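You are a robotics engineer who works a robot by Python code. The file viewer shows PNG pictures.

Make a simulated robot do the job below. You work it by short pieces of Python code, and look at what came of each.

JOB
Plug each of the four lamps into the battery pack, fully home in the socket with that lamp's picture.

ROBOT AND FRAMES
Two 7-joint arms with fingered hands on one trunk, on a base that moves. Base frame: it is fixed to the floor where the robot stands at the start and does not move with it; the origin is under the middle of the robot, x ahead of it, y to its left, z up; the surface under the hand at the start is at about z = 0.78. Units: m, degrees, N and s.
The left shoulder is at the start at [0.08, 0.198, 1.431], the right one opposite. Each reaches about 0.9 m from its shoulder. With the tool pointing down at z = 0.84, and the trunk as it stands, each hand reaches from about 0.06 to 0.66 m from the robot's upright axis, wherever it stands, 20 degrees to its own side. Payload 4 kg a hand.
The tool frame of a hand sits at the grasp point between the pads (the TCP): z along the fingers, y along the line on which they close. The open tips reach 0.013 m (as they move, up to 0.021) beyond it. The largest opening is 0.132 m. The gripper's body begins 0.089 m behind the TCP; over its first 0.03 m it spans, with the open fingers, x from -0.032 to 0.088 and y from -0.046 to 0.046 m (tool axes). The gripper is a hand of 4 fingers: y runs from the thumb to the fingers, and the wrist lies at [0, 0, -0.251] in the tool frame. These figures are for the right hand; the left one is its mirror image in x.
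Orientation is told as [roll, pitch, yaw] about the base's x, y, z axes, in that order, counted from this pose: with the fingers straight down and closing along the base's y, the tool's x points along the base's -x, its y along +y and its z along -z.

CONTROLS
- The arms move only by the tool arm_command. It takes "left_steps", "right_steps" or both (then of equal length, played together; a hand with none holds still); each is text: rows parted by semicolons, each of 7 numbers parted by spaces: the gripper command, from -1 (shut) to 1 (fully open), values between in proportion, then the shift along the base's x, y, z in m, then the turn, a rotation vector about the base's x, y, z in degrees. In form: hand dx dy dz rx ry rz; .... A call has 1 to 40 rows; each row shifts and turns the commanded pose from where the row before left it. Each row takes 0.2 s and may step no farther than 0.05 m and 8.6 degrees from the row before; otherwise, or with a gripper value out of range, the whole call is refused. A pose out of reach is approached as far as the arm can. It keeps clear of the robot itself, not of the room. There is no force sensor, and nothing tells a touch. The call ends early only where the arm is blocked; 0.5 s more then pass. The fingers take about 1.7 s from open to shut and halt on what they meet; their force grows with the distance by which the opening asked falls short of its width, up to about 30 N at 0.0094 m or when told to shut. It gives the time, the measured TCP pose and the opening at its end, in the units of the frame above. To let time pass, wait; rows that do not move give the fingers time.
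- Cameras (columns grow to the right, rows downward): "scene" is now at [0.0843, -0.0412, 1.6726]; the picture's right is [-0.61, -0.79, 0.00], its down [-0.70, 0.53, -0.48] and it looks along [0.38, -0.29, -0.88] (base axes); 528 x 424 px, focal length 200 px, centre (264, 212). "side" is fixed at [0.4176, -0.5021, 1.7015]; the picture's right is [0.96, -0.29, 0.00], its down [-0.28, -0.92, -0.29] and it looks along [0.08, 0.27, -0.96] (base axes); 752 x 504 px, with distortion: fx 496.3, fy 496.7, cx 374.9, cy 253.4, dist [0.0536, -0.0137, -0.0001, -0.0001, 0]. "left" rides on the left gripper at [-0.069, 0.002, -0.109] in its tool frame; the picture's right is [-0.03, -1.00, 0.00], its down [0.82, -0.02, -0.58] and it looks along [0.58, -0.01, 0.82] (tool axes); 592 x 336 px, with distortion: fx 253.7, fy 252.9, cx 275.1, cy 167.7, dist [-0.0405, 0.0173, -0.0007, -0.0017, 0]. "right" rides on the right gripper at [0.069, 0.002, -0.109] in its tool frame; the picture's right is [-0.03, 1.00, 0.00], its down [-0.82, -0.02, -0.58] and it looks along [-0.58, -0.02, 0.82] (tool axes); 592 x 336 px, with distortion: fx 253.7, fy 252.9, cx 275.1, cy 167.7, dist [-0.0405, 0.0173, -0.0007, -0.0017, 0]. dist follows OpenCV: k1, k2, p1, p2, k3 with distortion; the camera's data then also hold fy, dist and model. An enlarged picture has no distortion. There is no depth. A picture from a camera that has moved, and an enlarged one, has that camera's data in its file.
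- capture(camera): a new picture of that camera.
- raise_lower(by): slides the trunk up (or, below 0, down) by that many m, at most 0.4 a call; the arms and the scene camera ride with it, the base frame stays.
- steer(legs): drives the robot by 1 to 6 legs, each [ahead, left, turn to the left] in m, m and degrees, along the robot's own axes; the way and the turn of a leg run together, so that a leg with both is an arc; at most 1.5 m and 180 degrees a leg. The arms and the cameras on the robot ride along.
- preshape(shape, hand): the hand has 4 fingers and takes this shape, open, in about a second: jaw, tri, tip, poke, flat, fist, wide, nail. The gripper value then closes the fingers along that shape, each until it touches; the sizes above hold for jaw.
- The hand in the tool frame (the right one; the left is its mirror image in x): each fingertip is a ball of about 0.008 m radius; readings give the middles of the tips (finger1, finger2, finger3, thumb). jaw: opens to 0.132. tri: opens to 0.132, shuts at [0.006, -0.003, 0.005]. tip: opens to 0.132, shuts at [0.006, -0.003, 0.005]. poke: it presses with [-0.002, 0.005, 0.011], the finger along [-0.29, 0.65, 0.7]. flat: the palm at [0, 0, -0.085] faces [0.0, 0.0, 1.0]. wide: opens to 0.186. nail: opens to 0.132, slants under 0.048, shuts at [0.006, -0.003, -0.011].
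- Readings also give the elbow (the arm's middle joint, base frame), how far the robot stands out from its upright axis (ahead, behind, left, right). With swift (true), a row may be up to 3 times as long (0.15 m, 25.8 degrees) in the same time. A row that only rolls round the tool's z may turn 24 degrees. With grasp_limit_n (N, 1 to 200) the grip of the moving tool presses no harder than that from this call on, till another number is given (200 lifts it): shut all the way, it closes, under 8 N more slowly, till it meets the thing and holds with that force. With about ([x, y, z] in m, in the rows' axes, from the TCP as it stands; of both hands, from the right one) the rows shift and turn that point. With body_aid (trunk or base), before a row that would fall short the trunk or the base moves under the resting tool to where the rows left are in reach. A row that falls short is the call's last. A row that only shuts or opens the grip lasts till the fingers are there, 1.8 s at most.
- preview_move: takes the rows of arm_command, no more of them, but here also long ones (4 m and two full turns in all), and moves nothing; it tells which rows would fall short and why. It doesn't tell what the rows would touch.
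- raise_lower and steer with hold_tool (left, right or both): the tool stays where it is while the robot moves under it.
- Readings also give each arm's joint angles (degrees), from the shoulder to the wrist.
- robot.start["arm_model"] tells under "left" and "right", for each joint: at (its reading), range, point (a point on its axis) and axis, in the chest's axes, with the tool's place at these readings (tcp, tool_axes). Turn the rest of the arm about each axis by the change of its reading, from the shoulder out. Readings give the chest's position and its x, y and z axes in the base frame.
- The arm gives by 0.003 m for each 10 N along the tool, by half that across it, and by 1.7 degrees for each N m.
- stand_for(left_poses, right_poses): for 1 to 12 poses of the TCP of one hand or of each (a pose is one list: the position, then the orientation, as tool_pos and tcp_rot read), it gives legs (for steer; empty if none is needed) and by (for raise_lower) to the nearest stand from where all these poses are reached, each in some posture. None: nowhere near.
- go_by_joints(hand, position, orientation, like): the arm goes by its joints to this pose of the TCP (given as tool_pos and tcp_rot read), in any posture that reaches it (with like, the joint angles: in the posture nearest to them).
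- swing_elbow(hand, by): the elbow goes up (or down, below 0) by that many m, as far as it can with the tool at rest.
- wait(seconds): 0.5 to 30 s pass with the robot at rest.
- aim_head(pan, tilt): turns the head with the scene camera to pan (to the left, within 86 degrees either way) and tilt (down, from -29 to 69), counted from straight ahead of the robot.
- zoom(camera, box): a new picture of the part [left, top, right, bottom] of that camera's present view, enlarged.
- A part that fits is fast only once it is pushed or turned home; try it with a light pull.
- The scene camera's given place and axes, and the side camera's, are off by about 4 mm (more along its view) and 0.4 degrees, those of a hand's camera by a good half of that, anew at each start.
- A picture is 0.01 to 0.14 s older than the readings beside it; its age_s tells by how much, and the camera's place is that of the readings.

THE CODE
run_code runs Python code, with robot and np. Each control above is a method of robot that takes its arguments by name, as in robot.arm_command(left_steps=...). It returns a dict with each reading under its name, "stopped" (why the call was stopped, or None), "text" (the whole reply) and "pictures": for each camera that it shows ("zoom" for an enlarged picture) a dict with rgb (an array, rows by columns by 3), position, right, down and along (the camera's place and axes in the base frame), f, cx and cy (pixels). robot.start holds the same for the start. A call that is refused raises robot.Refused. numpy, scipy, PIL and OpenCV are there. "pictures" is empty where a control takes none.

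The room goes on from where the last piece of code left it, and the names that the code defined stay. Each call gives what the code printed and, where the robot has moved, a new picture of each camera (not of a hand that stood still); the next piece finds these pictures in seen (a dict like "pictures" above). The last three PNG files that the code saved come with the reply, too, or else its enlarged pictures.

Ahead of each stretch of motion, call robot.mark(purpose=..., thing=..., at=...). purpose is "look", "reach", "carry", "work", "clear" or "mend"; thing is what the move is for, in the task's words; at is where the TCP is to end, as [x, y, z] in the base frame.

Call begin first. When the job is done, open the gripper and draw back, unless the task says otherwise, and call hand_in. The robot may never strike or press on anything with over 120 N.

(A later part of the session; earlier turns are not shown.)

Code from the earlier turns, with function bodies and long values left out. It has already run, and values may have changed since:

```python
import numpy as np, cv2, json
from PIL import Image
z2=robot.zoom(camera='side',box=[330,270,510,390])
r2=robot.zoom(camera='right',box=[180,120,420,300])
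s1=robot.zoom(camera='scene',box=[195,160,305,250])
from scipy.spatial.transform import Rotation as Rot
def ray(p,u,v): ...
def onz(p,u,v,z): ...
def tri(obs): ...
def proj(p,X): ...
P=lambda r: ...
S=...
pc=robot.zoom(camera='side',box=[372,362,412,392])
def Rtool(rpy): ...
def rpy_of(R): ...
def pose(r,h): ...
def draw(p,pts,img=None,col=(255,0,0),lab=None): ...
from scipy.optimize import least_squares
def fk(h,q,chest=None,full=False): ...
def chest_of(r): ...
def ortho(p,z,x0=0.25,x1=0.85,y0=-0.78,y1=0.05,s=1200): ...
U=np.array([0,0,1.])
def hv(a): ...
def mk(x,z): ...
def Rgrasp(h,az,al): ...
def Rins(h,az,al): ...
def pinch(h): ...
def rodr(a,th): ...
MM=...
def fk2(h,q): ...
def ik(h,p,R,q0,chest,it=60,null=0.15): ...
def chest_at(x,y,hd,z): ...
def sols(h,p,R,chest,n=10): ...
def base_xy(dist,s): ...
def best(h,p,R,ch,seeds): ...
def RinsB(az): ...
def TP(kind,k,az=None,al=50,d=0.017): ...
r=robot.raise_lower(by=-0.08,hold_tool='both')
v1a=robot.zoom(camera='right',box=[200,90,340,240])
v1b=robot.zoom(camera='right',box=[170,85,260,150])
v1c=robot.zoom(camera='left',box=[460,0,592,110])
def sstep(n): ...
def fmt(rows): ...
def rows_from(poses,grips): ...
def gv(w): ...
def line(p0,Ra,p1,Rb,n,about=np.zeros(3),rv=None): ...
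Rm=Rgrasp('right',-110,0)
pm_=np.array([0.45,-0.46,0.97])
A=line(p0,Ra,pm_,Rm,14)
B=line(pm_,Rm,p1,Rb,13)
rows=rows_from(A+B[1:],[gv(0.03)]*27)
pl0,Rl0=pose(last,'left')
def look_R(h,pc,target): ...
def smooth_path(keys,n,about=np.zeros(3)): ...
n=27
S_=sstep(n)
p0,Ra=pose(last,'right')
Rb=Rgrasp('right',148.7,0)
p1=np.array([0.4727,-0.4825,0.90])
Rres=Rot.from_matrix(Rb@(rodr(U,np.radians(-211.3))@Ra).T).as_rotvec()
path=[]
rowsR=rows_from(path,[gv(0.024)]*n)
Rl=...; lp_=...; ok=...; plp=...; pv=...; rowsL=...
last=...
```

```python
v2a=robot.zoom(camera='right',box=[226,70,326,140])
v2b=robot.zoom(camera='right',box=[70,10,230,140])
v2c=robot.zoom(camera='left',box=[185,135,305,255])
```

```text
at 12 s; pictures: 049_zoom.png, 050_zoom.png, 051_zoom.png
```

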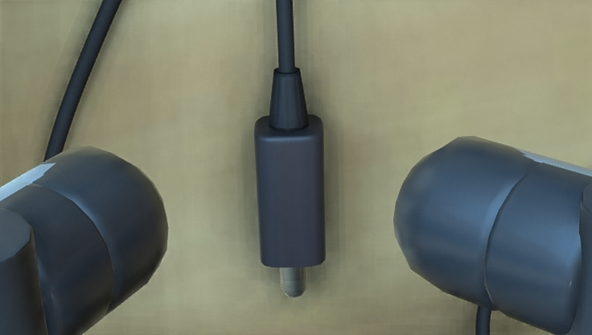

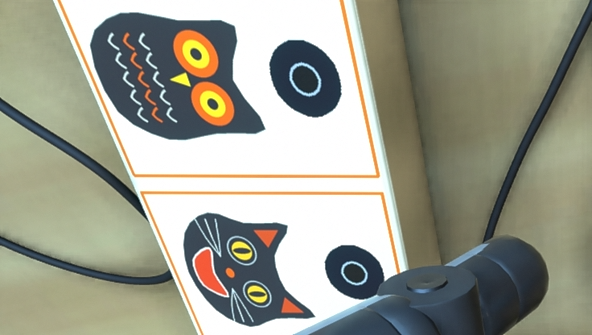

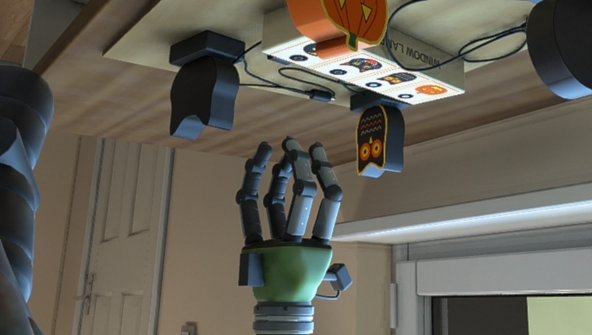

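```python
from scipy.ndimage import map_coordinates
def gray(p): return p['rgb'].astype(float).mean(2)
def rays(p,uv):
    uv=np.atleast_2d(np.array(uv,float))
    if p.get('dist') is not None:
        K=np.array([[p['f'],0,p['cx']],[0,p.get('fy',p['f']),p['cy']],[0,0,1]])
        xy=cv2.undistortPoints(uv[:,None,:],K,np.array(p['dist'],float))[:,0]
    else: xy=np.stack([(uv[:,0]-p['cx'])/p['f'],(uv[:,1]-p['cy'])/p.get('fy',p['f'])],1)
    return xy[:,:1]*np.array(p['right'])+xy[:,1:]*np.array(p['down'])+np.array(p['along'])
def sock_fit(p,uv,z=0.8265,show=False):
    g=gray(p);c=onz(p,*uv,z)
    for it in range(3):
        E=[]
        for a in np.arange(0,360,6):
            rr=np.linspace(0.006,0.012,61);X=c+rr[:,None]*hv(a);q=proj(p,X)
            v=map_coordinates(g,[q[:,1]-0.5,q[:,0]-0.5],order=1,mode='nearest')
            lo,hi=np.median(v[:10]),np.median(v[-10:])
            if hi-lo<80: continue
            i=np.argmax(v>(lo+hi)/2)
            if i==0: continue
            E.append(X[i-1]+(X[i]-X[i-1])*((lo+hi)/2-v[i-1])/(v[i]-v[i-1]))
        E=np.array(E)
        s=least_squares(lambda x:np.linalg.norm(E[:,:2]-x[:2],axis=1)-x[2],[c[0],c[1],0.009],loss='soft_l1',f_scale=1e-4)
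        c=np.array([s.x[0],s.x[1],z])
    return proj(p,c)[0],s.x[2],len(E)
OBS=[]
def addS(cam,p,d):
    for k,uv in d.items():
        q,rad,n_=sock_fit(p,uv);OBS.append((cam,p,'s_'+k,q));print(cam,k,q,round(rad*1000,2),n_)
addS('side',P(z2),{k:S[k][0] for k in S})
addS('right',P(r2),{k:S[k][1] for k in S})
addS('scene',P(s1),{k:S[k][2] for k in S})
addS('right',P(v1a),{'moon':(308,91),'cat':(263,158),'owl':(223,216),'pump':(189,266)})
addS('right',P(v2b),{'cat':(354,272),'owl':(305,78)})
addS('left',P(v1c),{'moon':(405,196),'cat':(558,72)})
for cam,p,k,q in [('side',P(pc),'c_rel',(538,319)),('right',P(v1b),'c_rel',(232,235)),('right',P(v2a),'c_rel',(287,72)),
                  ('side',P(pc),'c_tip',(137,214)),('right',P(v1b),'c_tip',(291,97)),('right',P(v2a),'c_tip',(293,294)),('left',P(v1c),'c_tip',(478,238)),
                  ('side',P(z2),'or1',(249,276)),('right',P(v1a),'or1',(264,111)),('left',P(v1c),'or1',(486,164))]:
    OBS.append((cam,p,k,np.array(q,float)))
def camR(p): return np.stack([p['right'],p['down'],p['along']],1)
CAL={c:np.zeros(6) for c in ('side','right','left','scene')}
def fix(p,cam,x=None):
    x=CAL[cam] if x is None else x
    Rc=Rot.from_matrix(camR(p)).as_matrix();R2=Rc@Rot.from_rotvec(x[3:]).as_matrix();q=dict(p)
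    q['position']=np.array(p['position'])+Rc@x[:3];q['right'],q['down'],q['along']=R2.T;return q
def bundle(verbose=True):
    global PT
    cams=list(CAL);keys=sorted({o[2] for o in OBS})
    X0=[tri([(fix(o[1],o[0]),*o[3]) for o in OBS if o[2]==k])[0] for k in keys]
    sig={'side':(.004,.4),'scene':(.004,.4),'right':(.0023,.23),'left':(.0023,.23)}
    def res(x):
        C={c:x[6*i:6*i+6] for i,c in enumerate(cams)};X=x[24:].reshape(-1,3);r_=[]
        for cam,p,k,q in OBS:
            pf=fix(p,cam,C[cam]);Xk=X[keys.index(k)];dist=np.linalg.norm(Xk-pf['position'])
            e=(proj(pf,Xk)[0]-q)*dist/p['f']
            r_+=list(e/((0.0003 if k.startswith('s_') else 0.0006)*(2 if cam=='scene' else 1)))
        for c in cams: r_+=list(C[c][:3]/(sig[c][0]*0.7))+list(np.degrees(C[c][3:])/(sig[c][1]*0.7))
        zs=[X[i,2] for i,k in enumerate(keys) if k.startswith('s_') or k.startswith('or')]
        r_+=list((np.array(zs)-np.mean(zs))/0.0001)
        return np.array(r_)
    s=least_squares(res,np.r_[np.concatenate([CAL[c] for c in cams]),np.ravel(X0)],x_scale=0.001,loss='soft_l1')
    for i,c in enumerate(cams): CAL[c]=s.x[6*i:6*i+6]
    PT={k:s.x[24+3*i:27+3*i] for i,k in enumerate(keys)}
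    cov=np.linalg.inv(s.jac.T@s.jac);sd=np.sqrt(np.diag(cov))
    if verbose:
        for c in cams: print(c,CAL[c][:3]*1000,np.degrees(CAL[c][3:]))
        for i,k in enumerate(keys): print(k,PT[k],sd[24+3*i:27+3*i]*1000)
        print('res',np.round(s.fun[:2*len(OBS)],1))
bundle()
```

```text
side moon [200.0237 227.8755] 9.03 60
side cat [324.1233 264.3032] 9.04 60
side owl [449.4891 301.0947] 9.05 60
side pump [576.1911 338.3155] 9.04 60
right moon [201.4548 102.9283] 8.84 60
right cat [171.0865 146.3178] 8.78 60
right owl [144.5803 184.1046] 8.77 60
right pump [121.282  217.3392] 8.73 60
scene moon [371.4133 206.8386] 8.91 60
scene cat [366.6662 163.023 ] 8.93 60
scene owl [362.2673 121.4046] 8.88 60
scene pump [358.0647  81.8177] 8.92 60
right moon [308.6793  91.6017] 8.94 60
right cat [262.6148 158.6589] 8.93 60
right owl [223.1107 216.1359] 8.89 60
right pump [188.8379 266.0179] 8.86 60
right cat [354.8135 272.88  ] 8.96 48
right owl [305.8578  79.5128] 8.97 60
left moon [404.5872 197.0044] 8.9 60
left cat [556.9131  72.7983] 8.91 60
side [-0.575   0.2374  0.3442] [-0.0144 -0.087  -0.2543]
right [-0.2037 -0.9373 -0.3241] [ 0.0539  0.0529 -0.1054]
left [-0.2103  1.1376 -0.2644] [-0.11   -0.0064  0.1428]
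scene [-0.3814  0.4846  1.2051] [-0.4559 -0.112  -0.0824]
c_rel [ 0.4727 -0.4827  0.7931] [0.4029 0.4014 2.0858]
c_tip [ 0.4343 -0.4594  0.7918] [0.4204 0.4579 1.9542]
or1 [ 0.4723 -0.404   0.8261] [0.4036 0.4894 1.7168]
s_cat [ 0.5046 -0.4084  0.8262] [0.2673 0.3031 1.7125]
s_moon [ 0.4592 -0.3788  0.8262] [0.269  0.3219 1.7109]
s_owl [ 0.55   -0.4379  0.8261] [0.3644 0.3447 1.7183]
s_pump [ 0.5954 -0.4675  0.8261] [0.4867 0.44   1.7191]
res [-0.1  0.   0.1  0.  -0.   0.   0.  -0.2  0.7  0.   0.4  0.   0.2  0.   0.1  0.2  0.1 -0.6  0.1 -0.2 -0.   0.3 -0.2  0.6 -0.7 -0.3 -0.7 -0.3 -0.6
 -0.2 -0.5 -0.1  0.   0.3 -0.3 -0.  -0.1 -0.2 -0.1 -0.3 -0.1 -0.1 -0.   0.   0.1 -0.1  0.9 -0.1  1.5  0.2  0.6 -0.8  0.   1.3 -1.1  0.4  1.8  1.5
  0.5  0.3]
at 12 s; pictures: none, as the robot has not moved
```

```python
def ball_outline(p,c,r_=0.008,n=72):
    o=np.array(p['position']);d=c-o;L=np.linalg.norm(d);d/=L
    a=np.cross(d,[0.3,0.5,0.8]);a/=np.linalg.norm(a);b=np.cross(d,a)
    cc=c-d*r_**2/L;rr=r_*np.sqrt(1-(r_/L)**2);t=np.linspace(0,2*np.pi,n,endpoint=False)
    return cc+rr*(np.cos(t)[:,None]*a+np.sin(t)[:,None]*b)
def dots(p,pts,img,col,rad=0):
    for q in proj(p,pts):
        u,v=int(q[0]),int(q[1])
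        if 0<=u<img.shape[1] and 0<=v<img.shape[0]:
            if rad: cv2.circle(img,(u,v),rad,col,-1)
            else: img[v,u]=col
    return img
def tips(r,h='right'):
    p,R=pose(r,h);return p+np.array(r[h+'_fingertips'])@R.T
v2d=robot.zoom(camera='right',box=[195,90,375,200])
pf=fix(P(v2d),'right');im=pf['rgb'].copy()
for c in tips(last): dots(pf,ball_outline(pf,c),im,(255,0,0))
Image.fromarray(cv2.resize(im,None,fx=2,fy=2,interpolation=cv2.INTER_CUBIC)).save('a.png')
pf=fix(P(v2a),'right');im=pf['rgb'].copy()
for c in tips(last): dots(pf,ball_outline(pf,c),im,(255,0,0))
Image.fromarray(cv2.resize(im,None,fx=2,fy=2,interpolation=cv2.INTER_CUBIC)).save('b.png')
```

```text
at 12 s; pictures: a.png, b.png
```

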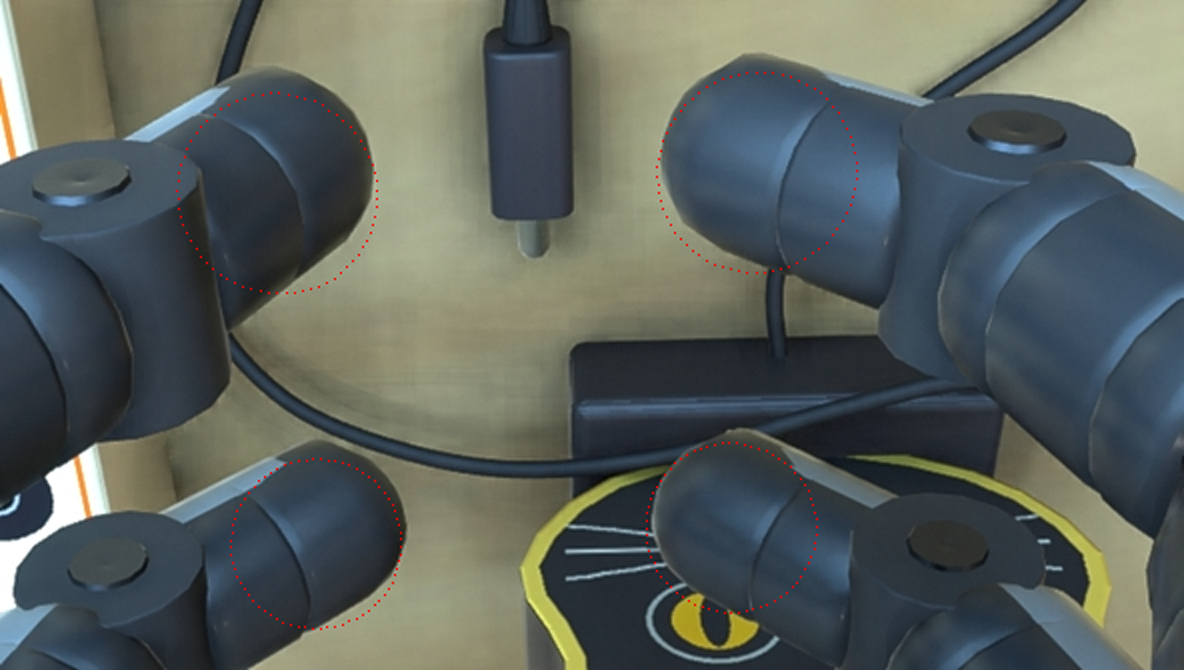

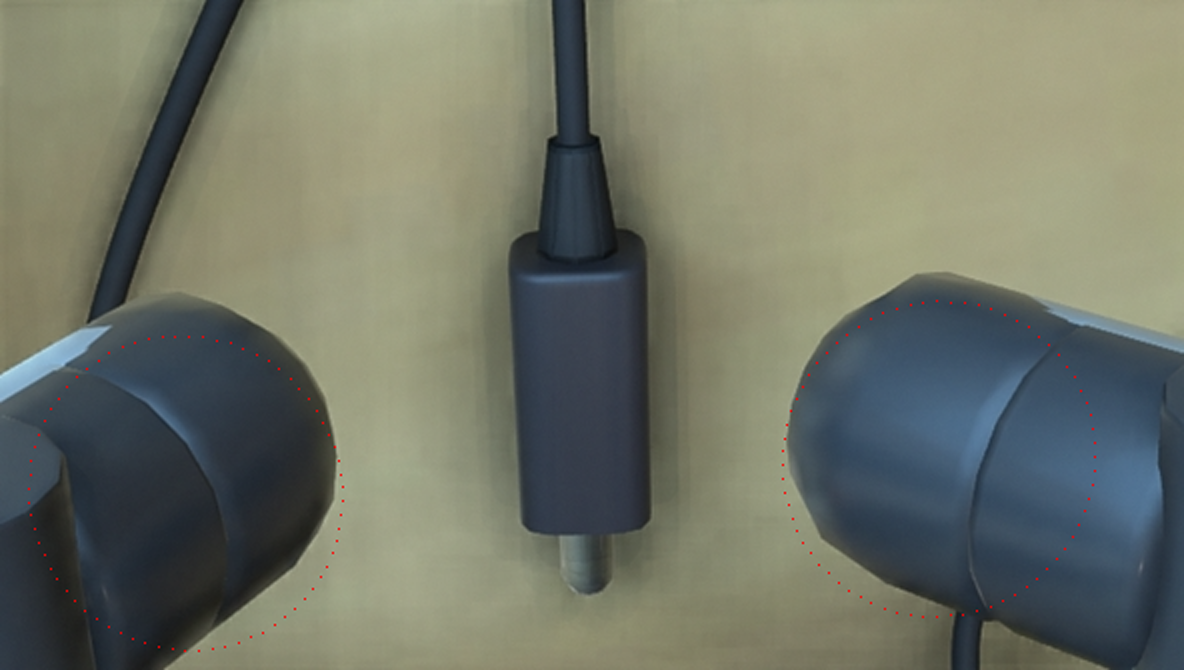

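```python
def go(p1,R1,g,n=None,about=np.zeros(3),extra=0,vmax=0.03,start=None,**kw):
    global last
    p0,Ra=pose(last,'right') if start is None else start
    ang=np.degrees(np.linalg.norm(Rot.from_matrix(R1@Ra.T).as_rotvec()))
    if n is None:
        n=int(max(1,np.ceil(max(np.linalg.norm(p1-p0)/vmax,ang/8.0))));n+=(n>=4)
    rows=rows_from(line(p0,Ra,np.array(p1),R1,n,about),[g]*n)
    rows=list(rows)+[[g,0,0,0,0,0,0]]*extra
    last=robot.arm_command(right_steps=fmt(rows),**kw)
    rep(p1,R1);return last
def rep(p1=None,R1=None):
    p,R=pose(last,'right')
    print('stopped',last['stopped'],'pos',p,'rot',last['right_tcp_rot'],'w',last['right_grip_width'],'q',last['right_joint angles'])
    print(' tips',last['right_fingertips'])
    if p1 is not None: print(' err mm',(p-p1)*1000,'deg',np.degrees(Rot.from_matrix(R@R1.T).as_rotvec()))
    for l in last['text'].split('\n'):
        if 'reach' in l or 'short' in l or 'block' in l: print('  !!',l)
t=hv(148.75);pin_c=PT['c_tip']-t*(0.0093+0.0165);pin_c[2]=0.786+0.008+0.0015
Rg=Rgrasp('right',148.75,0);pg=pin_c-Rg@np.array([-0.018,-0.001,0.005]);print(pg)
robot.mark(purpose='reach',thing='plug of the cat lamp',at=pg.tolist())
go(pg,Rg,gv(0.024),n=7)
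v3a=robot.zoom(camera='right',box=[205,85,365,215])
```

```text
[ 0.4712 -0.4829  0.8005]
stopped None pos [ 0.4728 -0.484   0.8032] rot [0.0, 0.0, 149.0] w 0.0236 q [37.4, -8.1, 50.7, 34.4, 27.3, -91.9, 111.0]
 tips [[0.0182, 0.0188, 0.0058], [-0.0178, 0.0186, 0.0054], [-0.0182, -0.0207, 0.0046], [0.0177, -0.0201, 0.0047]]
 err mm [ 1.564  -1.0529  2.7   ] deg [0.   0.   0.25]
at 13 s; pictures: scene, right, side, 054_zoom.png
```

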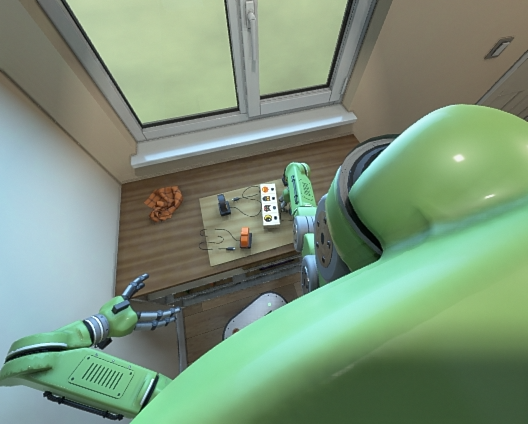

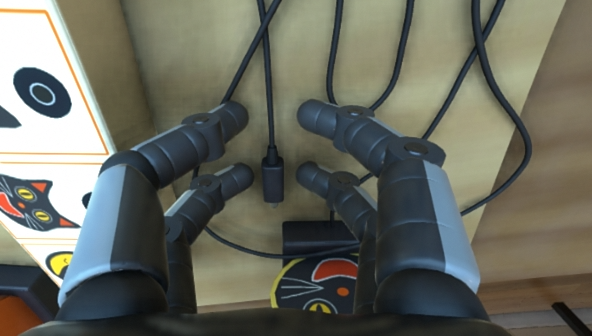

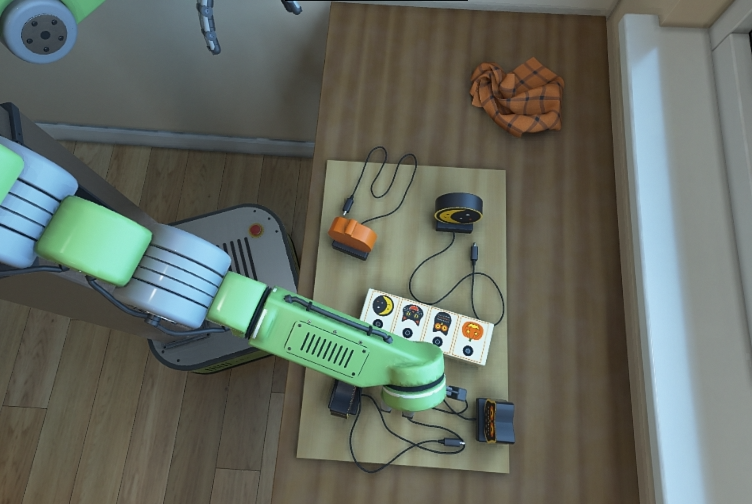

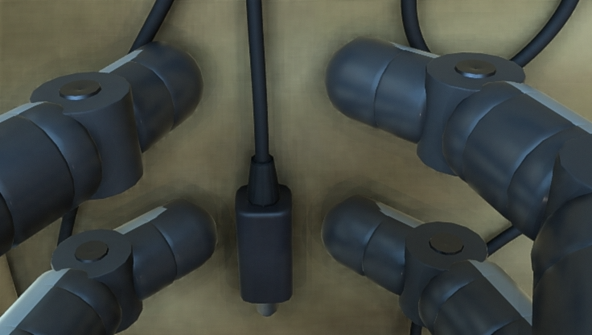

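```python
v3b=robot.zoom(camera='right',box=[0,50,110,140])
v3c=robot.zoom(camera='right',box=[222,125,322,215])
v3d=robot.zoom(camera='right',box=[190,60,290,150])
pf=fix(P(v3b),'right');q=proj(pf,PT['s_owl'])[0];print(q)
addS('right',P(v3b),{'owl':q})
print(proj(fix(P(v3a),'right'),[PT['c_rel'],PT['c_tip']]))
OBS.append(('right',P(v3a),'c_rel',np.array([262,159.])))
bundle()
print(last['text'])
```

```text
[256.3275 166.2284]
right owl [251.1158 163.6332] 9.01 60
[[262.4252 161.273 ]
 [266.9425 309.9748]]
side [-0.6277  0.2392  0.402 ] [-0.0176 -0.0937 -0.2878]
right [ 0.1841 -0.6237 -0.2227] [ 0.0971 -0.0203 -0.1769]
left [-0.0645  1.2447 -0.2243] [-0.1187  0.0052  0.148 ]
scene [-0.3242  0.4623  1.2169] [-0.4525 -0.1094 -0.0987]
c_rel [ 0.4728 -0.4828  0.7932] [0.3882 0.3781 1.73  ]
c_tip [ 0.4343 -0.4594  0.7921] [0.3996 0.4572 1.7139]
or1 [ 0.4722 -0.404   0.8264] [0.3955 0.4733 1.494 ]
s_cat [ 0.5045 -0.4084  0.8264] [0.2422 0.2701 1.4934]
s_moon [ 0.4591 -0.3788  0.8264] [0.2647 0.2808 1.4895]
s_owl [ 0.5499 -0.4379  0.8264] [0.3235 0.3433 1.4905]
s_pump [ 0.5953 -0.4674  0.8264] [0.4544 0.4373 1.4958]
res [-0.1 -0.   0.   0.1  0.1 -0.  -0.  -0.1  0.6  0.   0.3  0.1  0.2  0.2  0.   0.3  0.1 -0.7  0.2 -0.2 -0.1  0.2 -0.2  0.7 -0.6 -0.5 -0.6 -0.4 -0.5
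 -0.2 -0.4 -0.1 -0.2  0.2 -0.8 -0.5 -0.1 -0.2 -0.1 -0.2  0.1 -0.   0.1 -0.1  0.1 -0.4  0.9 -0.1  1.6  0.1  0.6 -0.7  0.   1.1 -1.1  0.4  1.8  1.5
  0.5  0.3  0.5  0.4 -0.1  0.4]
time_s: 13.3
left_tool_pos: [0.3992, 0.1297, 1.0113]
left_tcp_rot: [-0.3, 37.2, 104.5]
left_grip_width: 0.1318
left_shape: jaw
left_fingertips: [[-0.0179, 0.0734, 0.0053], [0.0181, 0.0738, 0.0055], [0.0177, -0.0741, 0.0044], [-0.0183, -0.0736, 0.0049]]
left_joint angles: [30.0, -34.3, 36.5, 112.1, 147.1, 164.0, -70.9]
left_elbow: [0.1028, 0.133, 1.1154]
right_tool_pos: [0.4728, -0.484, 0.8032]
right_tcp_rot: [0.0, 0.0, 149.0]
right_grip_width: 0.0236
right_shape: jaw
right_fingertips: [[0.0182, 0.0188, 0.0058], [-0.0178, 0.0186, 0.0054], [-0.0182, -0.0207, 0.0046], [0.0177, -0.0201, 0.0047]]
right_joint angles: [37.4, -8.1, 50.7, 34.4, 27.3, -91.9, 111.0]
right_elbow: [0.2427, -0.3107, 1.1586]
right joints allow a turn about the tool's z of: [60.0, -280.0]
trunk travel left (down, up): [-0.833, 0.007]
robot x, y, heading: [0.0673, -0.0403, -0.0]
stands out: [0.489, 0.275, 0.379, 0.509]
chest position: [0.0711, -0.0405, 1.4235]
chest axes: [[1.0, 0.0, -0.001], [0.0, 1.0, 0.0004], [0.001, -0.0004, 1.0]]
head pan, tilt: [-37.4, 61.1]
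at 13 s; pictures: 056_zoom.png, 057_zoom.png, 058_zoom.png
```

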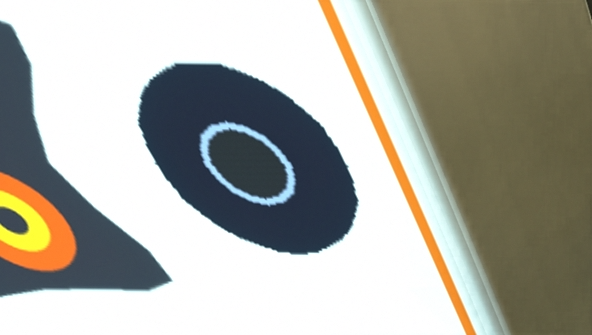

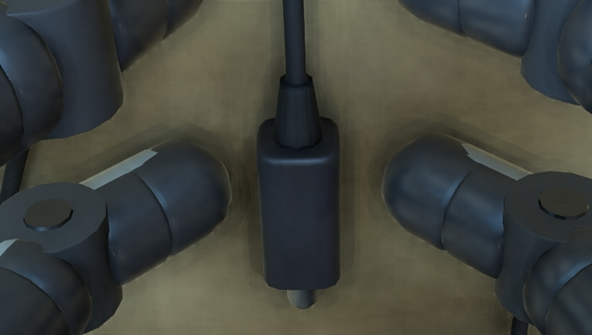

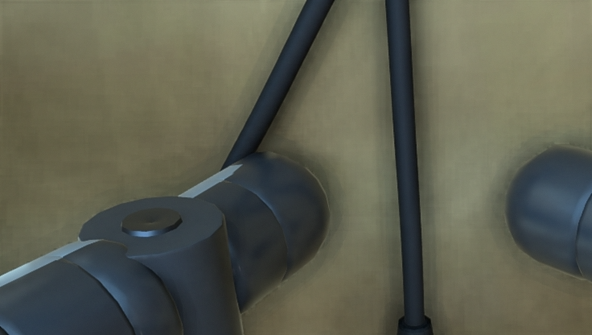

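```python
last=robot.arm_command(right_steps=fmt([[gv(0.024),0,0,0.0015,0,0,0]]));rep()
```

```text
stopped None pos [ 0.4726 -0.4836  0.8033] rot [0.0, 0.1, 149.0] w 0.0235 q [37.4, -8.3, 50.8, 34.5, 27.3, -91.9, 111.0]
 tips [[0.0176, 0.0202, 0.0047], [-0.0178, 0.0198, 0.0052], [-0.0182, -0.0207, 0.0046], [0.0177, -0.0201, 0.0047]]
at 14 s; pictures: scene, side
```

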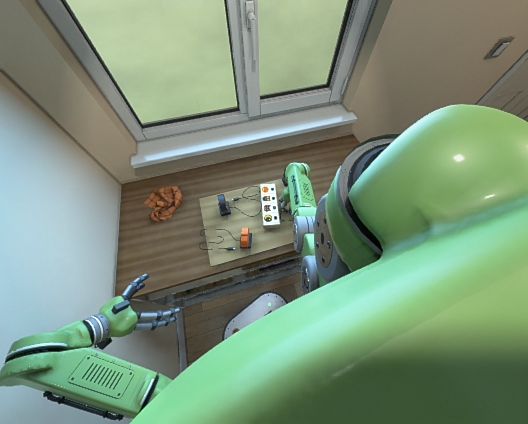

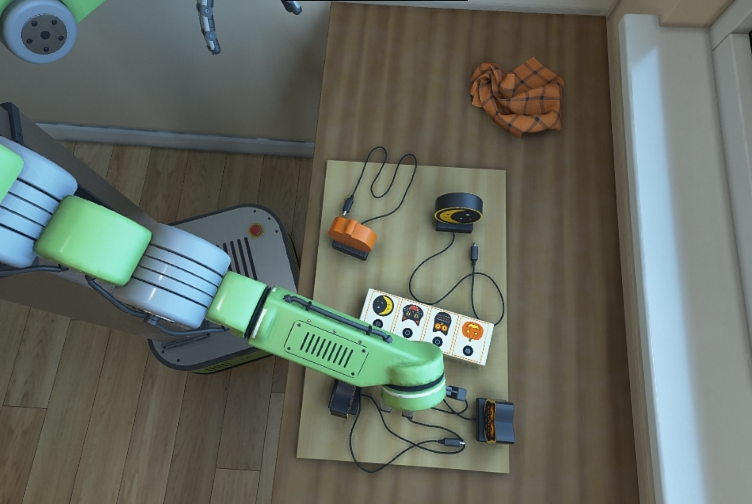

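```python
robot.mark(purpose='reach',thing='plug of the cat lamp',at=list(last['right_tool_pos']))
GS=gv(0.004)
last=robot.arm_command(right_steps=fmt([[GS,0,0,0.001,0,0,0],[GS,0,0,0,0,0,0],[GS,0,0,0,0,0,0]]),grasp_limit_n=20);rep()
g1=robot.zoom(camera='right',box=[205,85,365,215])
g2=robot.zoom(camera='right',box=[222,140,322,215])
```

```text
stopped None pos [ 0.4722 -0.4847  0.8042] rot [0.0, 0.1, 149.0] w 0.008 q [37.5, -8.6, 51.2, 34.7, 27.5, -92.2, 111.0]
 tips [[0.0177, 0.0043, 0.0017], [-0.0174, 0.0116, 0.0046], [-0.0179, -0.0118, 0.0051], [0.0186, -0.0075, 0.0033]]
at 15 s; pictures: scene, right, side, 062_zoom.png, 063_zoom.png
```

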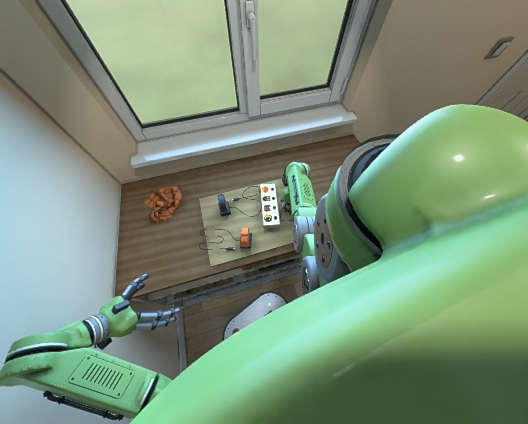

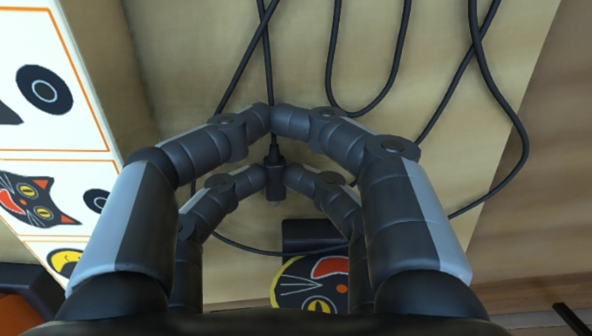

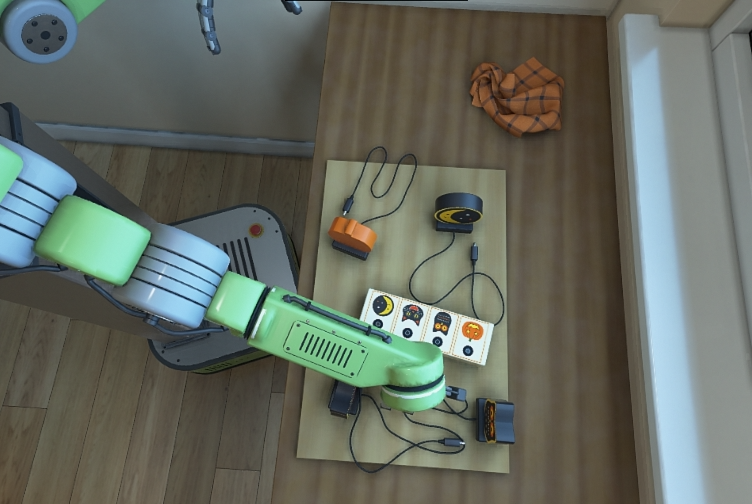

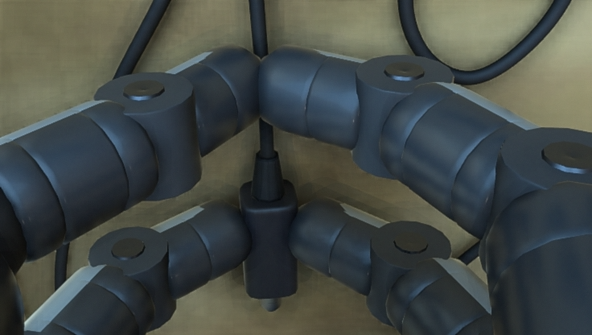

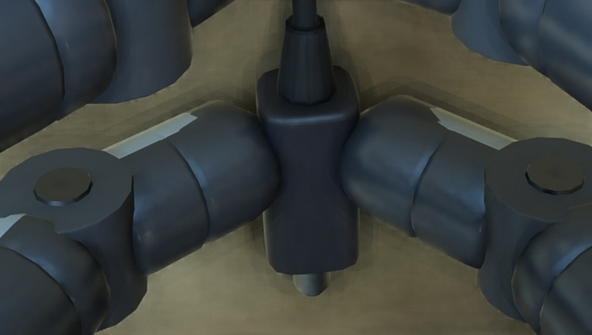

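```python
robot.mark(purpose='carry',thing='plug of the cat lamp',at=[0.505,-0.408,0.87])
last=robot.arm_command(right_steps=fmt([[GS,0,0,0.005,0,0,0],[GS,0,0,0.008,0,0,0],[GS,0,0,0.008,0,0,0],[GS,0.001,0.002,0.012,0,0,0],[GS,0.002,0.004,0.014,0,0,0],[GS,0.003,0.005,0.012,0,0,0]]));rep()
g3=robot.zoom(camera='right',box=[222,140,322,215])
g4=robot.zoom(camera='left',box=[205,145,295,215])
```

```text
stopped None pos [ 0.4777 -0.4728  0.8639] rot [0.1, 0.1, 148.9] w 0.0086 q [35.6, -16.2, 63.2, 38.6, 32.2, -103.1, 117.7]
 tips [[0.0186, 0.0054, 0.0008], [-0.0183, 0.0109, 0.0054], [-0.0178, -0.0115, 0.0044], [0.0179, -0.006, 0.0015]]
at 16 s; pictures: scene, right, side, 066_zoom.png, 067_zoom.png
```

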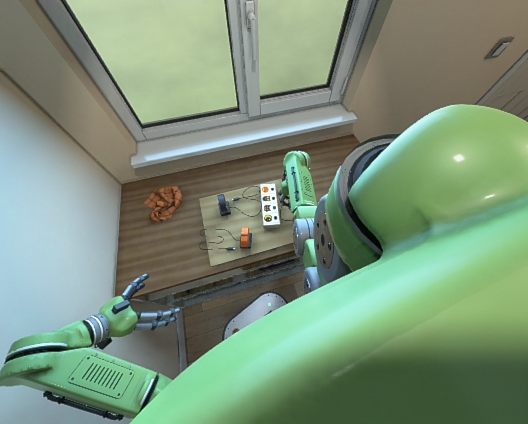

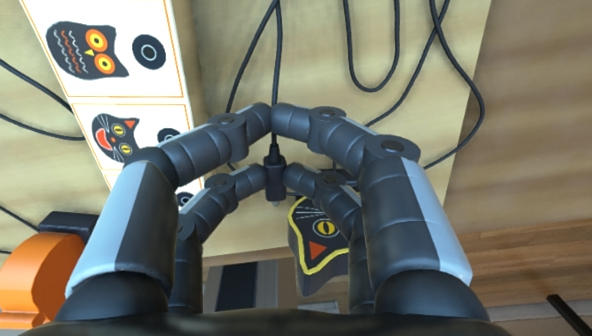

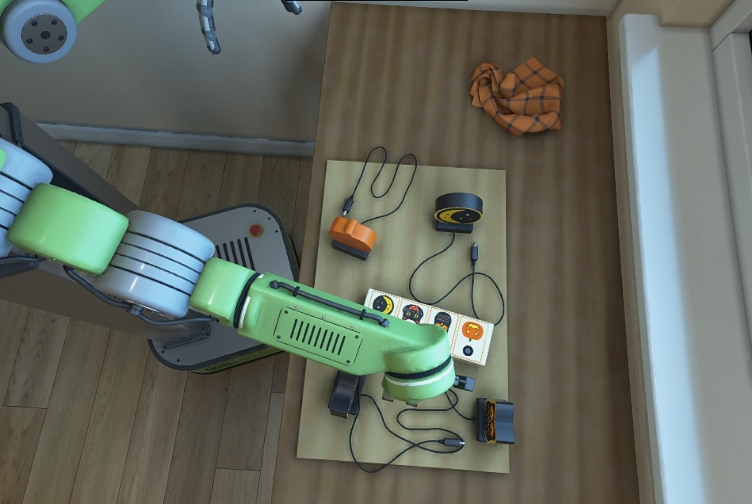

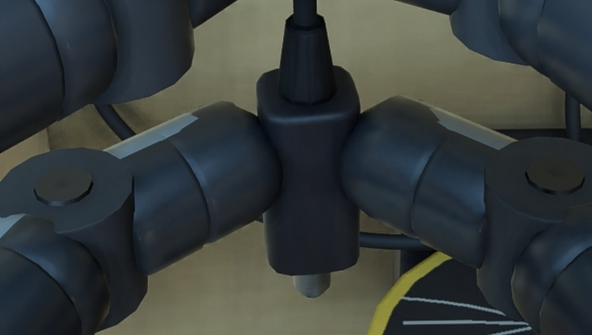

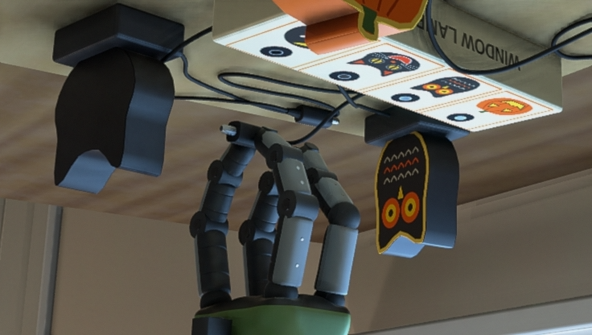

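```python
tipT=np.array([-0.0455,-0.001,0.010])
def curve(p0,Ra,p1,Rb,n,about,fxy=lambda s:s,fz=lambda s:s,fr=lambda s:s,bump=np.zeros(3),Rf=None):
    a0=p0+Ra@about;a1=p1+Rb@about;rv=Rot.from_matrix(Rb@Ra.T).as_rotvec();out=[]
    for s in sstep(n):
        R=Rot.from_rotvec(rv*fr(s)).as_matrix()@Ra if Rf is None else Rf(fr(s))
        a=a0+(a1-a0)*np.array([fxy(s),fxy(s),fz(s)])+np.array(bump)*np.sin(np.pi*s)
        out.append((a-R@about,R))
    return out
def qtrack(path,q0,ch,h='right'):
    q=np.array(q0,float);Q=[]
    for p,R in path:
        q,e,m=ik(h,p,R,q,ch,it=12,null=0.05);Q.append(np.r_[q,e*1000])
    return np.array(Q)
p0,Ra=pose(last,'right');Rb=RinsB(-33);p1=PT['s_cat']+[0,0,0.018]-Rb@tipT
path=curve(p0,Ra,p1,Rb,14,tipT,fxy=lambda s:1-(1-s)**2,bump=[0,0,0.012])
rows=rows_from(path,[GS]*14);print(p1,np.linalg.norm(rows[:,4:],axis=1).max())
print(np.round(qtrack(path,last['right_joint angles'],chest_of(last)),0))
print(robot.preview_move(right_steps=fmt(rows))['text'])
```

```text
[ 0.4955 -0.4038  0.8899] 6.863676388921477
[[  36.  -16.   63.   38.   32. -103.  118.    0.]
 [  35.  -20.   65.   42.   31. -100.  117.    0.]
 [  34.  -27.   66.   50.   28.  -93.  115.    0.]
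 [  32.  -33.   66.   57.   25.  -85.  114.    0.]
 [  31.  -38.   64.   64.   21.  -77.  113.    0.]
 [  29.  -42.   60.   70.   16.  -67.  112.    0.]
 [  27.  -44.   55.   76.   11.  -58.  111.    0.]
 [  25.  -45.   49.   80.    5.  -47.  113.    0.]
 [  23.  -45.   43.   84.   -5.  -36.  117.    0.]
 [  21.  -43.   35.   86.  -20.  -26.  127.    0.]
 [  19.  -33.   14.   95.  -44.  -19.  148.    0.]
 [  17.  -22.  -10.  104.  -82.  -17.  172.   59.]
 [  14.  -20.  -11.   98. -112.  -25.  172.  212.]
 [  12.  -18.  -12.   90. -128.  -38.  172.  313.]
 [  11.  -16.  -12.   84. -132.  -45.  172.  351.]]
right hand would fall short: row 11, 12, 13, 14 (row 11: the arm would meet the robot's body; short by 0.005 m and 7.0 degrees; another posture of the arm reaches the last pose; with body_aid the robot looks for a place from which the rows are in reach)
right fingertips at the last pose, as now bent (base frame): [[0.494, -0.408, 0.907], [0.494, -0.415, 0.871], [0.505, -0.396, 0.871], [0.501, -0.399, 0.907]]
at 16 s; pictures: scene, side
```

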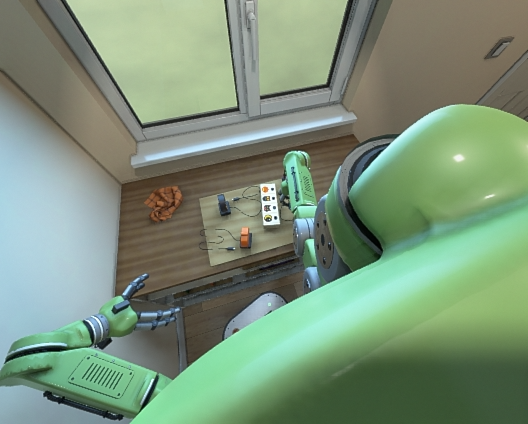

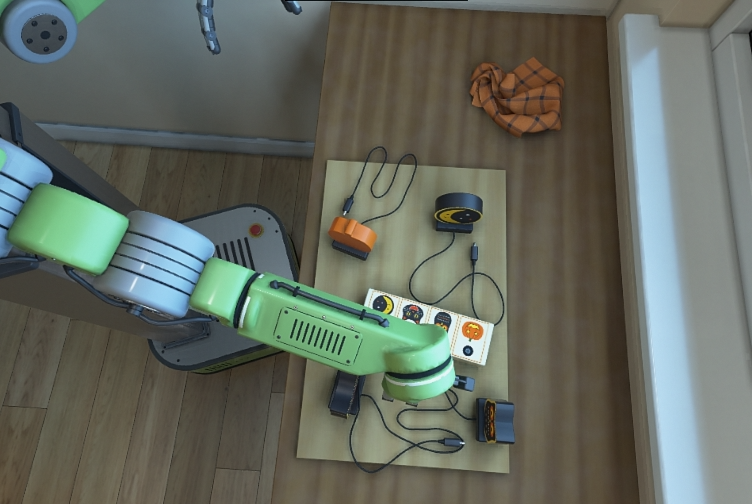

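```python
def shoulder(r,h='right'):
    c,C=chest_of(r);return c+C@MM[h]['p'][1]
def Rpitch(az,ph): # ph 0: fingers down, camera outward; ph 90: level, camera on top
    t=hv(az);s,c=np.sin(np.radians(ph)),np.cos(np.radians(ph));return mk(c*t+s*U,s*t-c*U)
sh=shoulder(last);print(sh)
def azto(p): return np.degrees(np.arctan2(p[1]-sh[1],p[0]-sh[0]))
n=14;a0=p0+Ra@tipT;a1=PT['s_cat']+[0,0,0.018];path=[];az0=148.9-180
for s in sstep(n):
    f=1-(1-s)**2;a=a0+(a1-a0)*np.array([f,f,s])+np.array([0,0,0.012])*np.sin(np.pi*s)
    w=min(1,s/0.4);az=az0*(1-w)+azto(a)*w;R=Rpitch(az,90*s);path.append((a-R@tipT,R))
path[0]=(p0,Ra)
rows=rows_from(path,[GS]*n);print(az,np.linalg.norm(rows[:,4:],axis=1).max())
print(np.round(qtrack(path,last['right_joint angles'],chest_of(last)),0))
print(robot.preview_move(right_steps=fmt(rows))['text'])
```

```text
[ 0.1497 -0.237   1.4236]
-25.78610541641963 6.957639913746241
[[  36.  -16.   63.   38.   32. -103.  118.    0.]
 [  35.  -20.   65.   42.   31. -100.  117.    0.]
 [  34.  -27.   66.   49.   28.  -93.  116.    0.]
 [  33.  -33.   66.   57.   25.  -85.  114.    0.]
 [  31.  -38.   64.   64.   22.  -77.  111.    0.]
 [  30.  -42.   60.   70.   18.  -68.  109.    0.]
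 [  29.  -44.   55.   76.   16.  -58.  105.    0.]
 [  28.  -45.   49.   81.   12.  -47.  102.    0.]
 [  28.  -45.   43.   84.    9.  -35.   98.    0.]
 [  27.  -44.   37.   85.    6.  -22.   95.    0.]
 [  27.  -42.   31.   84.    4.   -9.   90.    0.]
 [  26.  -39.   25.   83.   -5.    5.   93.    0.]
 [  26.  -35.   18.   80.   -6.   19.   86.    0.]
 [  26.  -30.   13.   74.  -10.   34.   82.    0.]
 [  26.  -27.   10.   70.  -12.   43.   79.    0.]]
right hand would fall short: row 11 (row 11: the arm would meet the robot's body; short by 0.002 m and 3.0 degrees; another posture of the arm reaches the last pose; with body_aid the robot looks for a place from which the rows are in reach)
right fingertips at the last pose, as now bent (base frame): [[0.494, -0.409, 0.907], [0.495, -0.417, 0.871], [0.504, -0.396, 0.871], [0.5, -0.4, 0.907]]
at 16 s; pictures: scene, side
```

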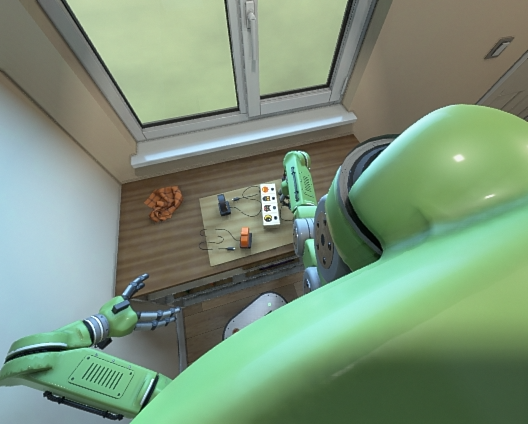

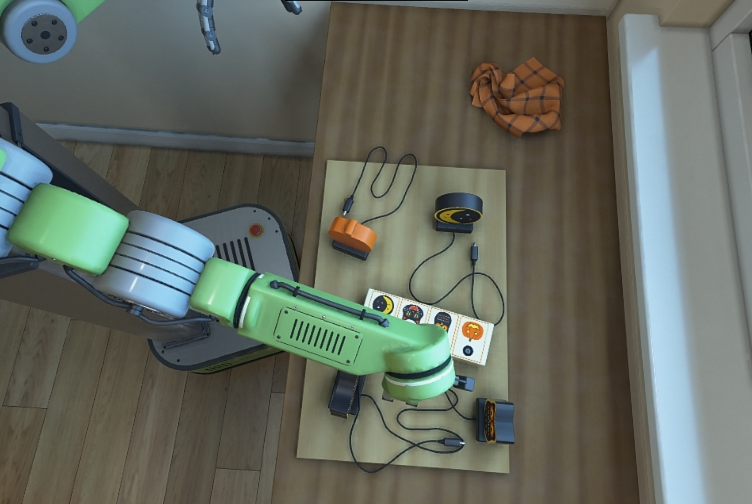

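```python
def mkpath(bz,br,daz=0,n=14):
    path=[]
    for s in sstep(n):
        f=1-(1-s)**2;a=a0+(a1-a0)*np.array([f,f,s])+(np.array([0,0,bz])+hv(-26)*br)*np.sin(np.pi*s**1.6)
        w=min(1,s/0.4);az=az0*(1-w)+(azto(a)+daz)*w;R=Rpitch(az,90*s);path.append((a-R@tipT,R))
    path[0]=(p0,Ra);return path
for bz,br,daz in [(0,0,0),(0,0.02,0),(0,0.04,0),(0,0,1),(0,0,-1),(0,0.02,1)]:
    rows=rows_from(mkpath(bz,br,daz),[GS]*14)
    print(bz,br,daz,robot.preview_move(right_steps=fmt(rows))['text'].split('\n')[0][:170])
```

```text
0 0 0 every row is in reach
0 0.02 0 every row is in reach
0 0.04 0 every row is in reach
0 0 1 right hand would fall short: row 11, 12, 13, 14 (row 11: the arm would meet the robot's body; short by 0.003 m and 4.0 degrees; another posture of the arm reaches the las
0 0 -1 right hand would fall short: row 11, 12, 13, 14 (row 11: the arm would meet the robot's body; short by 0.003 m and 4.0 degrees; another posture of the arm reaches the las
0 0.02 1 right hand would fall short: row 13, 14 (row 13: joint 5 at its end (1 is at the shoulder); short by 0.011 m and 6.0 degrees; another posture of the arm reaches the last
at 16 s; pictures: scene, side
```

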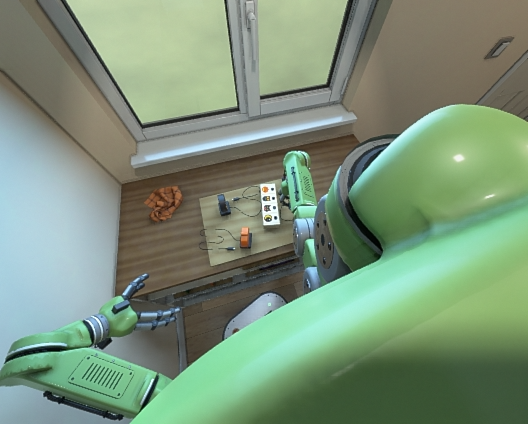

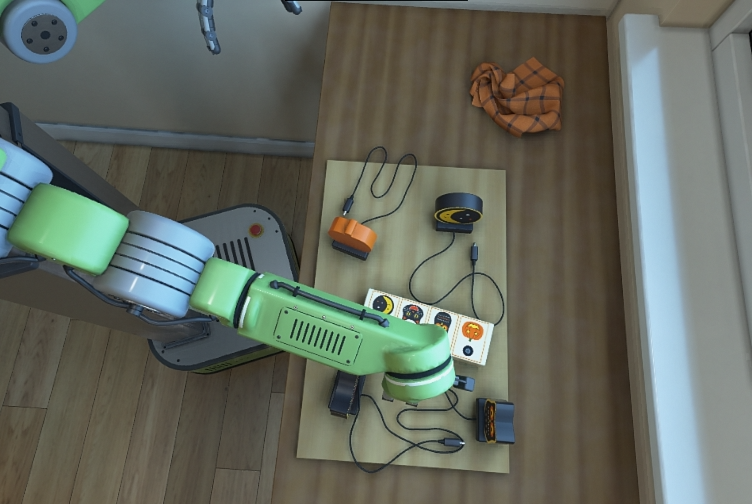

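```python
okd=[]
for daz in (-0.9,-0.6,-0.3,0,0.3,0.6):
    rows=rows_from(mkpath(0.004,0.015,daz),[GS]*14)
    tx=robot.preview_move(right_steps=fmt(rows))['text'];print(daz,tx.split('\n')[0][:120])
    if 'every row' in tx: okd.append(daz)
if okd:
    daz=okd[len(okd)//2];path=mkpath(0.004,0.015,daz);rows=rows_from(path,[GS]*14)
    robot.mark(purpose='carry',thing='plug of the cat lamp',at=path[-1][0].tolist())
    last=robot.arm_command(right_steps=fmt(rows));rep(*path[-1])
    i1=robot.zoom(camera='right',box=[222,150,332,240])
    i2=robot.zoom(camera='left',box=[205,135,305,205])
```

```text
-0.9 right hand would fall short: row 12, 13, 14 (row 12: the arm can't take that pose from this posture; short by 0.008 m an
-0.6 every row is in reach
-0.3 every row is in reach
0 every row is in reach
0.3 every row is in reach
0.6 right hand would fall short: row 13, 14 (row 13: joint 5 at its end (1 is at the shoulder); short by 0.011 m and 7.0 deg
stopped stopped in row 8 (right hand): the arm was blocked; the commanded pose is now the measured one pos [ 0.5165 -0.4423  0.8863] rot [0.0, 36.8, 151.0] w 0.0086 q [29.3, -41.5, 56.4, 71.7, 15.7, -58.1, 105.3]
 tips [[0.0186, 0.0054, 0.0008], [-0.0183, 0.0109, 0.0054], [-0.0178, -0.0115, 0.0044], [0.0179, -0.006, 0.0015]]
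 err mm [ 21.4706 -37.3714  -3.6452] deg [24.4799 47.2406 -2.9796]
  !! stopped in row 8 (right hand): the arm was blocked; the commanded pose is now the measured one
at 18 s; pictures: scene, right, side, 087_zoom.png, 088_zoom.png
```

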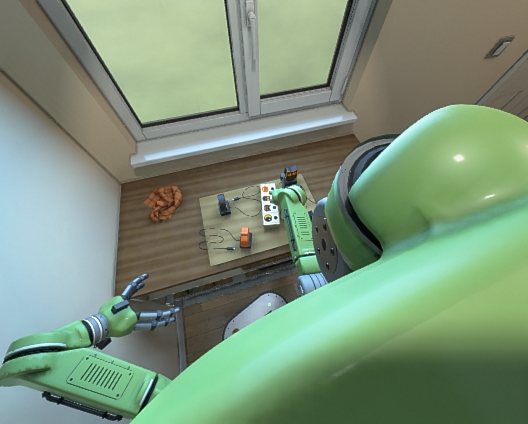

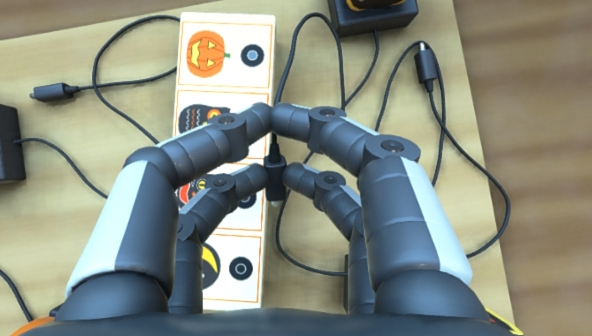

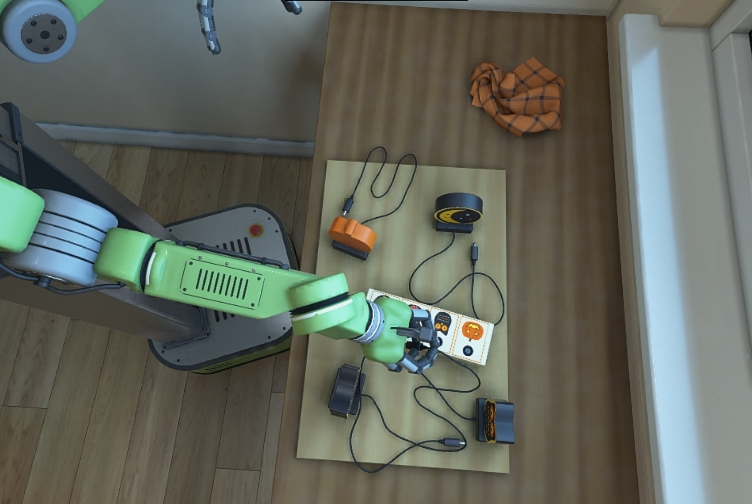

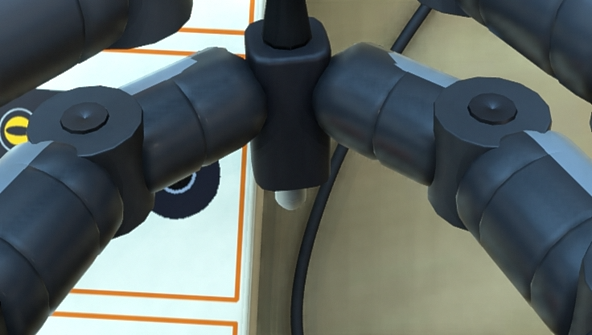

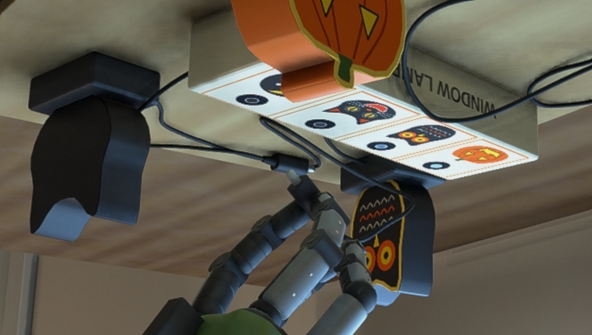

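```python
print(last['text'])
ch=chest_of(last)
print(fk('right',last['right_joint angles'],ch,True)[2])
Q=qtrack(path,[35.6,-16.2,63.2,38.6,32.2,-103.1,117.7],ch);print(np.round(Q))
for i in (5,6,7,8,9): print(i,path[i][0],fk('right',Q[i,:7],ch,True)[2][[2,3,5]].ravel())
e1=robot.zoom(camera='side',box=[0,100,330,400])
e2=robot.zoom(camera='scene',box=[240,150,380,320])
e3=robot.zoom(camera='left',box=[120,120,330,336])
```

```text
time_s: 18.3
left_tool_pos: [0.3994, 0.1297, 1.0112]
left_tcp_rot: [-0.3, 37.1, 104.4]
left_grip_width: 0.1318
left_shape: jaw
left_fingertips: [[-0.0179, 0.0734, 0.0053], [0.0181, 0.0738, 0.0055], [0.0177, -0.0741, 0.0044], [-0.0183, -0.0736, 0.0049]]
left_joint angles: [30.0, -35.7, 39.0, 110.9, 147.6, 163.5, -70.5]
left_elbow: [0.1042, 0.1328, 1.1192]
right_tool_pos: [0.5165, -0.4423, 0.8863]
right_tcp_rot: [0.0, 36.8, 151.0]
right_grip_width: 0.0086
right_shape: jaw
right_fingertips: [[0.0186, 0.0054, 0.0008], [-0.0183, 0.0109, 0.0054], [-0.0178, -0.0115, 0.0044], [0.0179, -0.006, 0.0015]]
right_joint angles: [29.3, -41.5, 56.4, 71.7, 15.7, -58.1, 105.3]
right_elbow: [0.1195, -0.2208, 1.1445]
right joints allow a turn about the tool's z of: [10.0, -280.0]
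trunk travel left (down, up): [-0.832, 0.008]
robot x, y, heading: [0.0672, -0.0403, -0.0]
stands out: [0.477, 0.275, 0.379, 0.449]
chest position: [0.0707, -0.0416, 1.4212]
chest axes: [[1.0, 0.0, -0.0013], [0.0, 1.0, 0.0005], [0.0013, -0.0005, 1.0]]
head pan, tilt: [-37.4, 61.1]
stopped in row 8 (right hand): the arm was blocked; the commanded pose is now the measured one
[[ 0.1491 -0.2382  1.5214]
 [ 0.1492 -0.2382  1.4214]
 [ 0.0521 -0.1838  1.2956]
 [ 0.1201 -0.2219  1.1426]
 [ 0.2032 -0.2686  1.1008]
 [ 0.3838 -0.37    1.0885]
 [ 0.4205 -0.3904  1.0325]]
[[  35.  -16.   64.   38.   32. -104.  118.    0.]
 [  35.  -20.   65.   42.   31. -100.  117.    0.]
 [  34.  -26.   66.   49.   28.  -93.  116.    0.]
 [  32.  -32.   65.   56.   25.  -85.  114.    0.]
 [  31.  -36.   63.   62.   21.  -76.  111.    0.]
 [  30.  -40.   60.   68.   18.  -66.  109.    0.]
 [  29.  -42.   55.   73.   15.  -56.  105.    0.]
 [  28.  -43.   50.   76.   12.  -46.  102.    0.]
 [  27.  -43.   45.   79.    9.  -34.   99.    0.]
 [  27.  -42.   39.   80.    5.  -22.   96.    0.]
 [  26.  -41.   34.   80.    1.   -9.   93.    0.]
 [  26.  -39.   28.   79.    0.    5.   87.    0.]
 [  26.  -36.   23.   76.   -4.   19.   85.    0.]
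 [  26.  -32.   18.   71.   -8.   35.   81.    0.]
 [  26.  -29.   14.   67.  -11.   43.   79.    0.]]
5 [ 0.5127 -0.4468  0.8849] [ 0.0564 -0.1852  1.2918  0.1362 -0.2309  1.1468  0.3999 -0.3816  1.0998]
6 [ 0.5179 -0.4416  0.8887] [ 0.0515 -0.1844  1.2958  0.1173 -0.2207  1.1414  0.3821 -0.3666  1.0864]
7 [ 0.5214 -0.4368  0.8918] [ 0.0487 -0.1847  1.2979  0.1    -0.2121  1.1363  0.3647 -0.3531  1.0695]
8 [ 0.5232 -0.4321  0.8942] [ 0.0477 -0.1858  1.2983  0.0849 -0.205   1.1317  0.3478 -0.341   1.0494]
9 [ 0.5231 -0.4275  0.8958] [ 0.0483 -0.1873  1.2971  0.0725 -0.1996  1.1276  0.3315 -0.3304  1.0262]
at 18 s; pictures: 090_zoom.png, 091_zoom.png, 092_zoom.png
```

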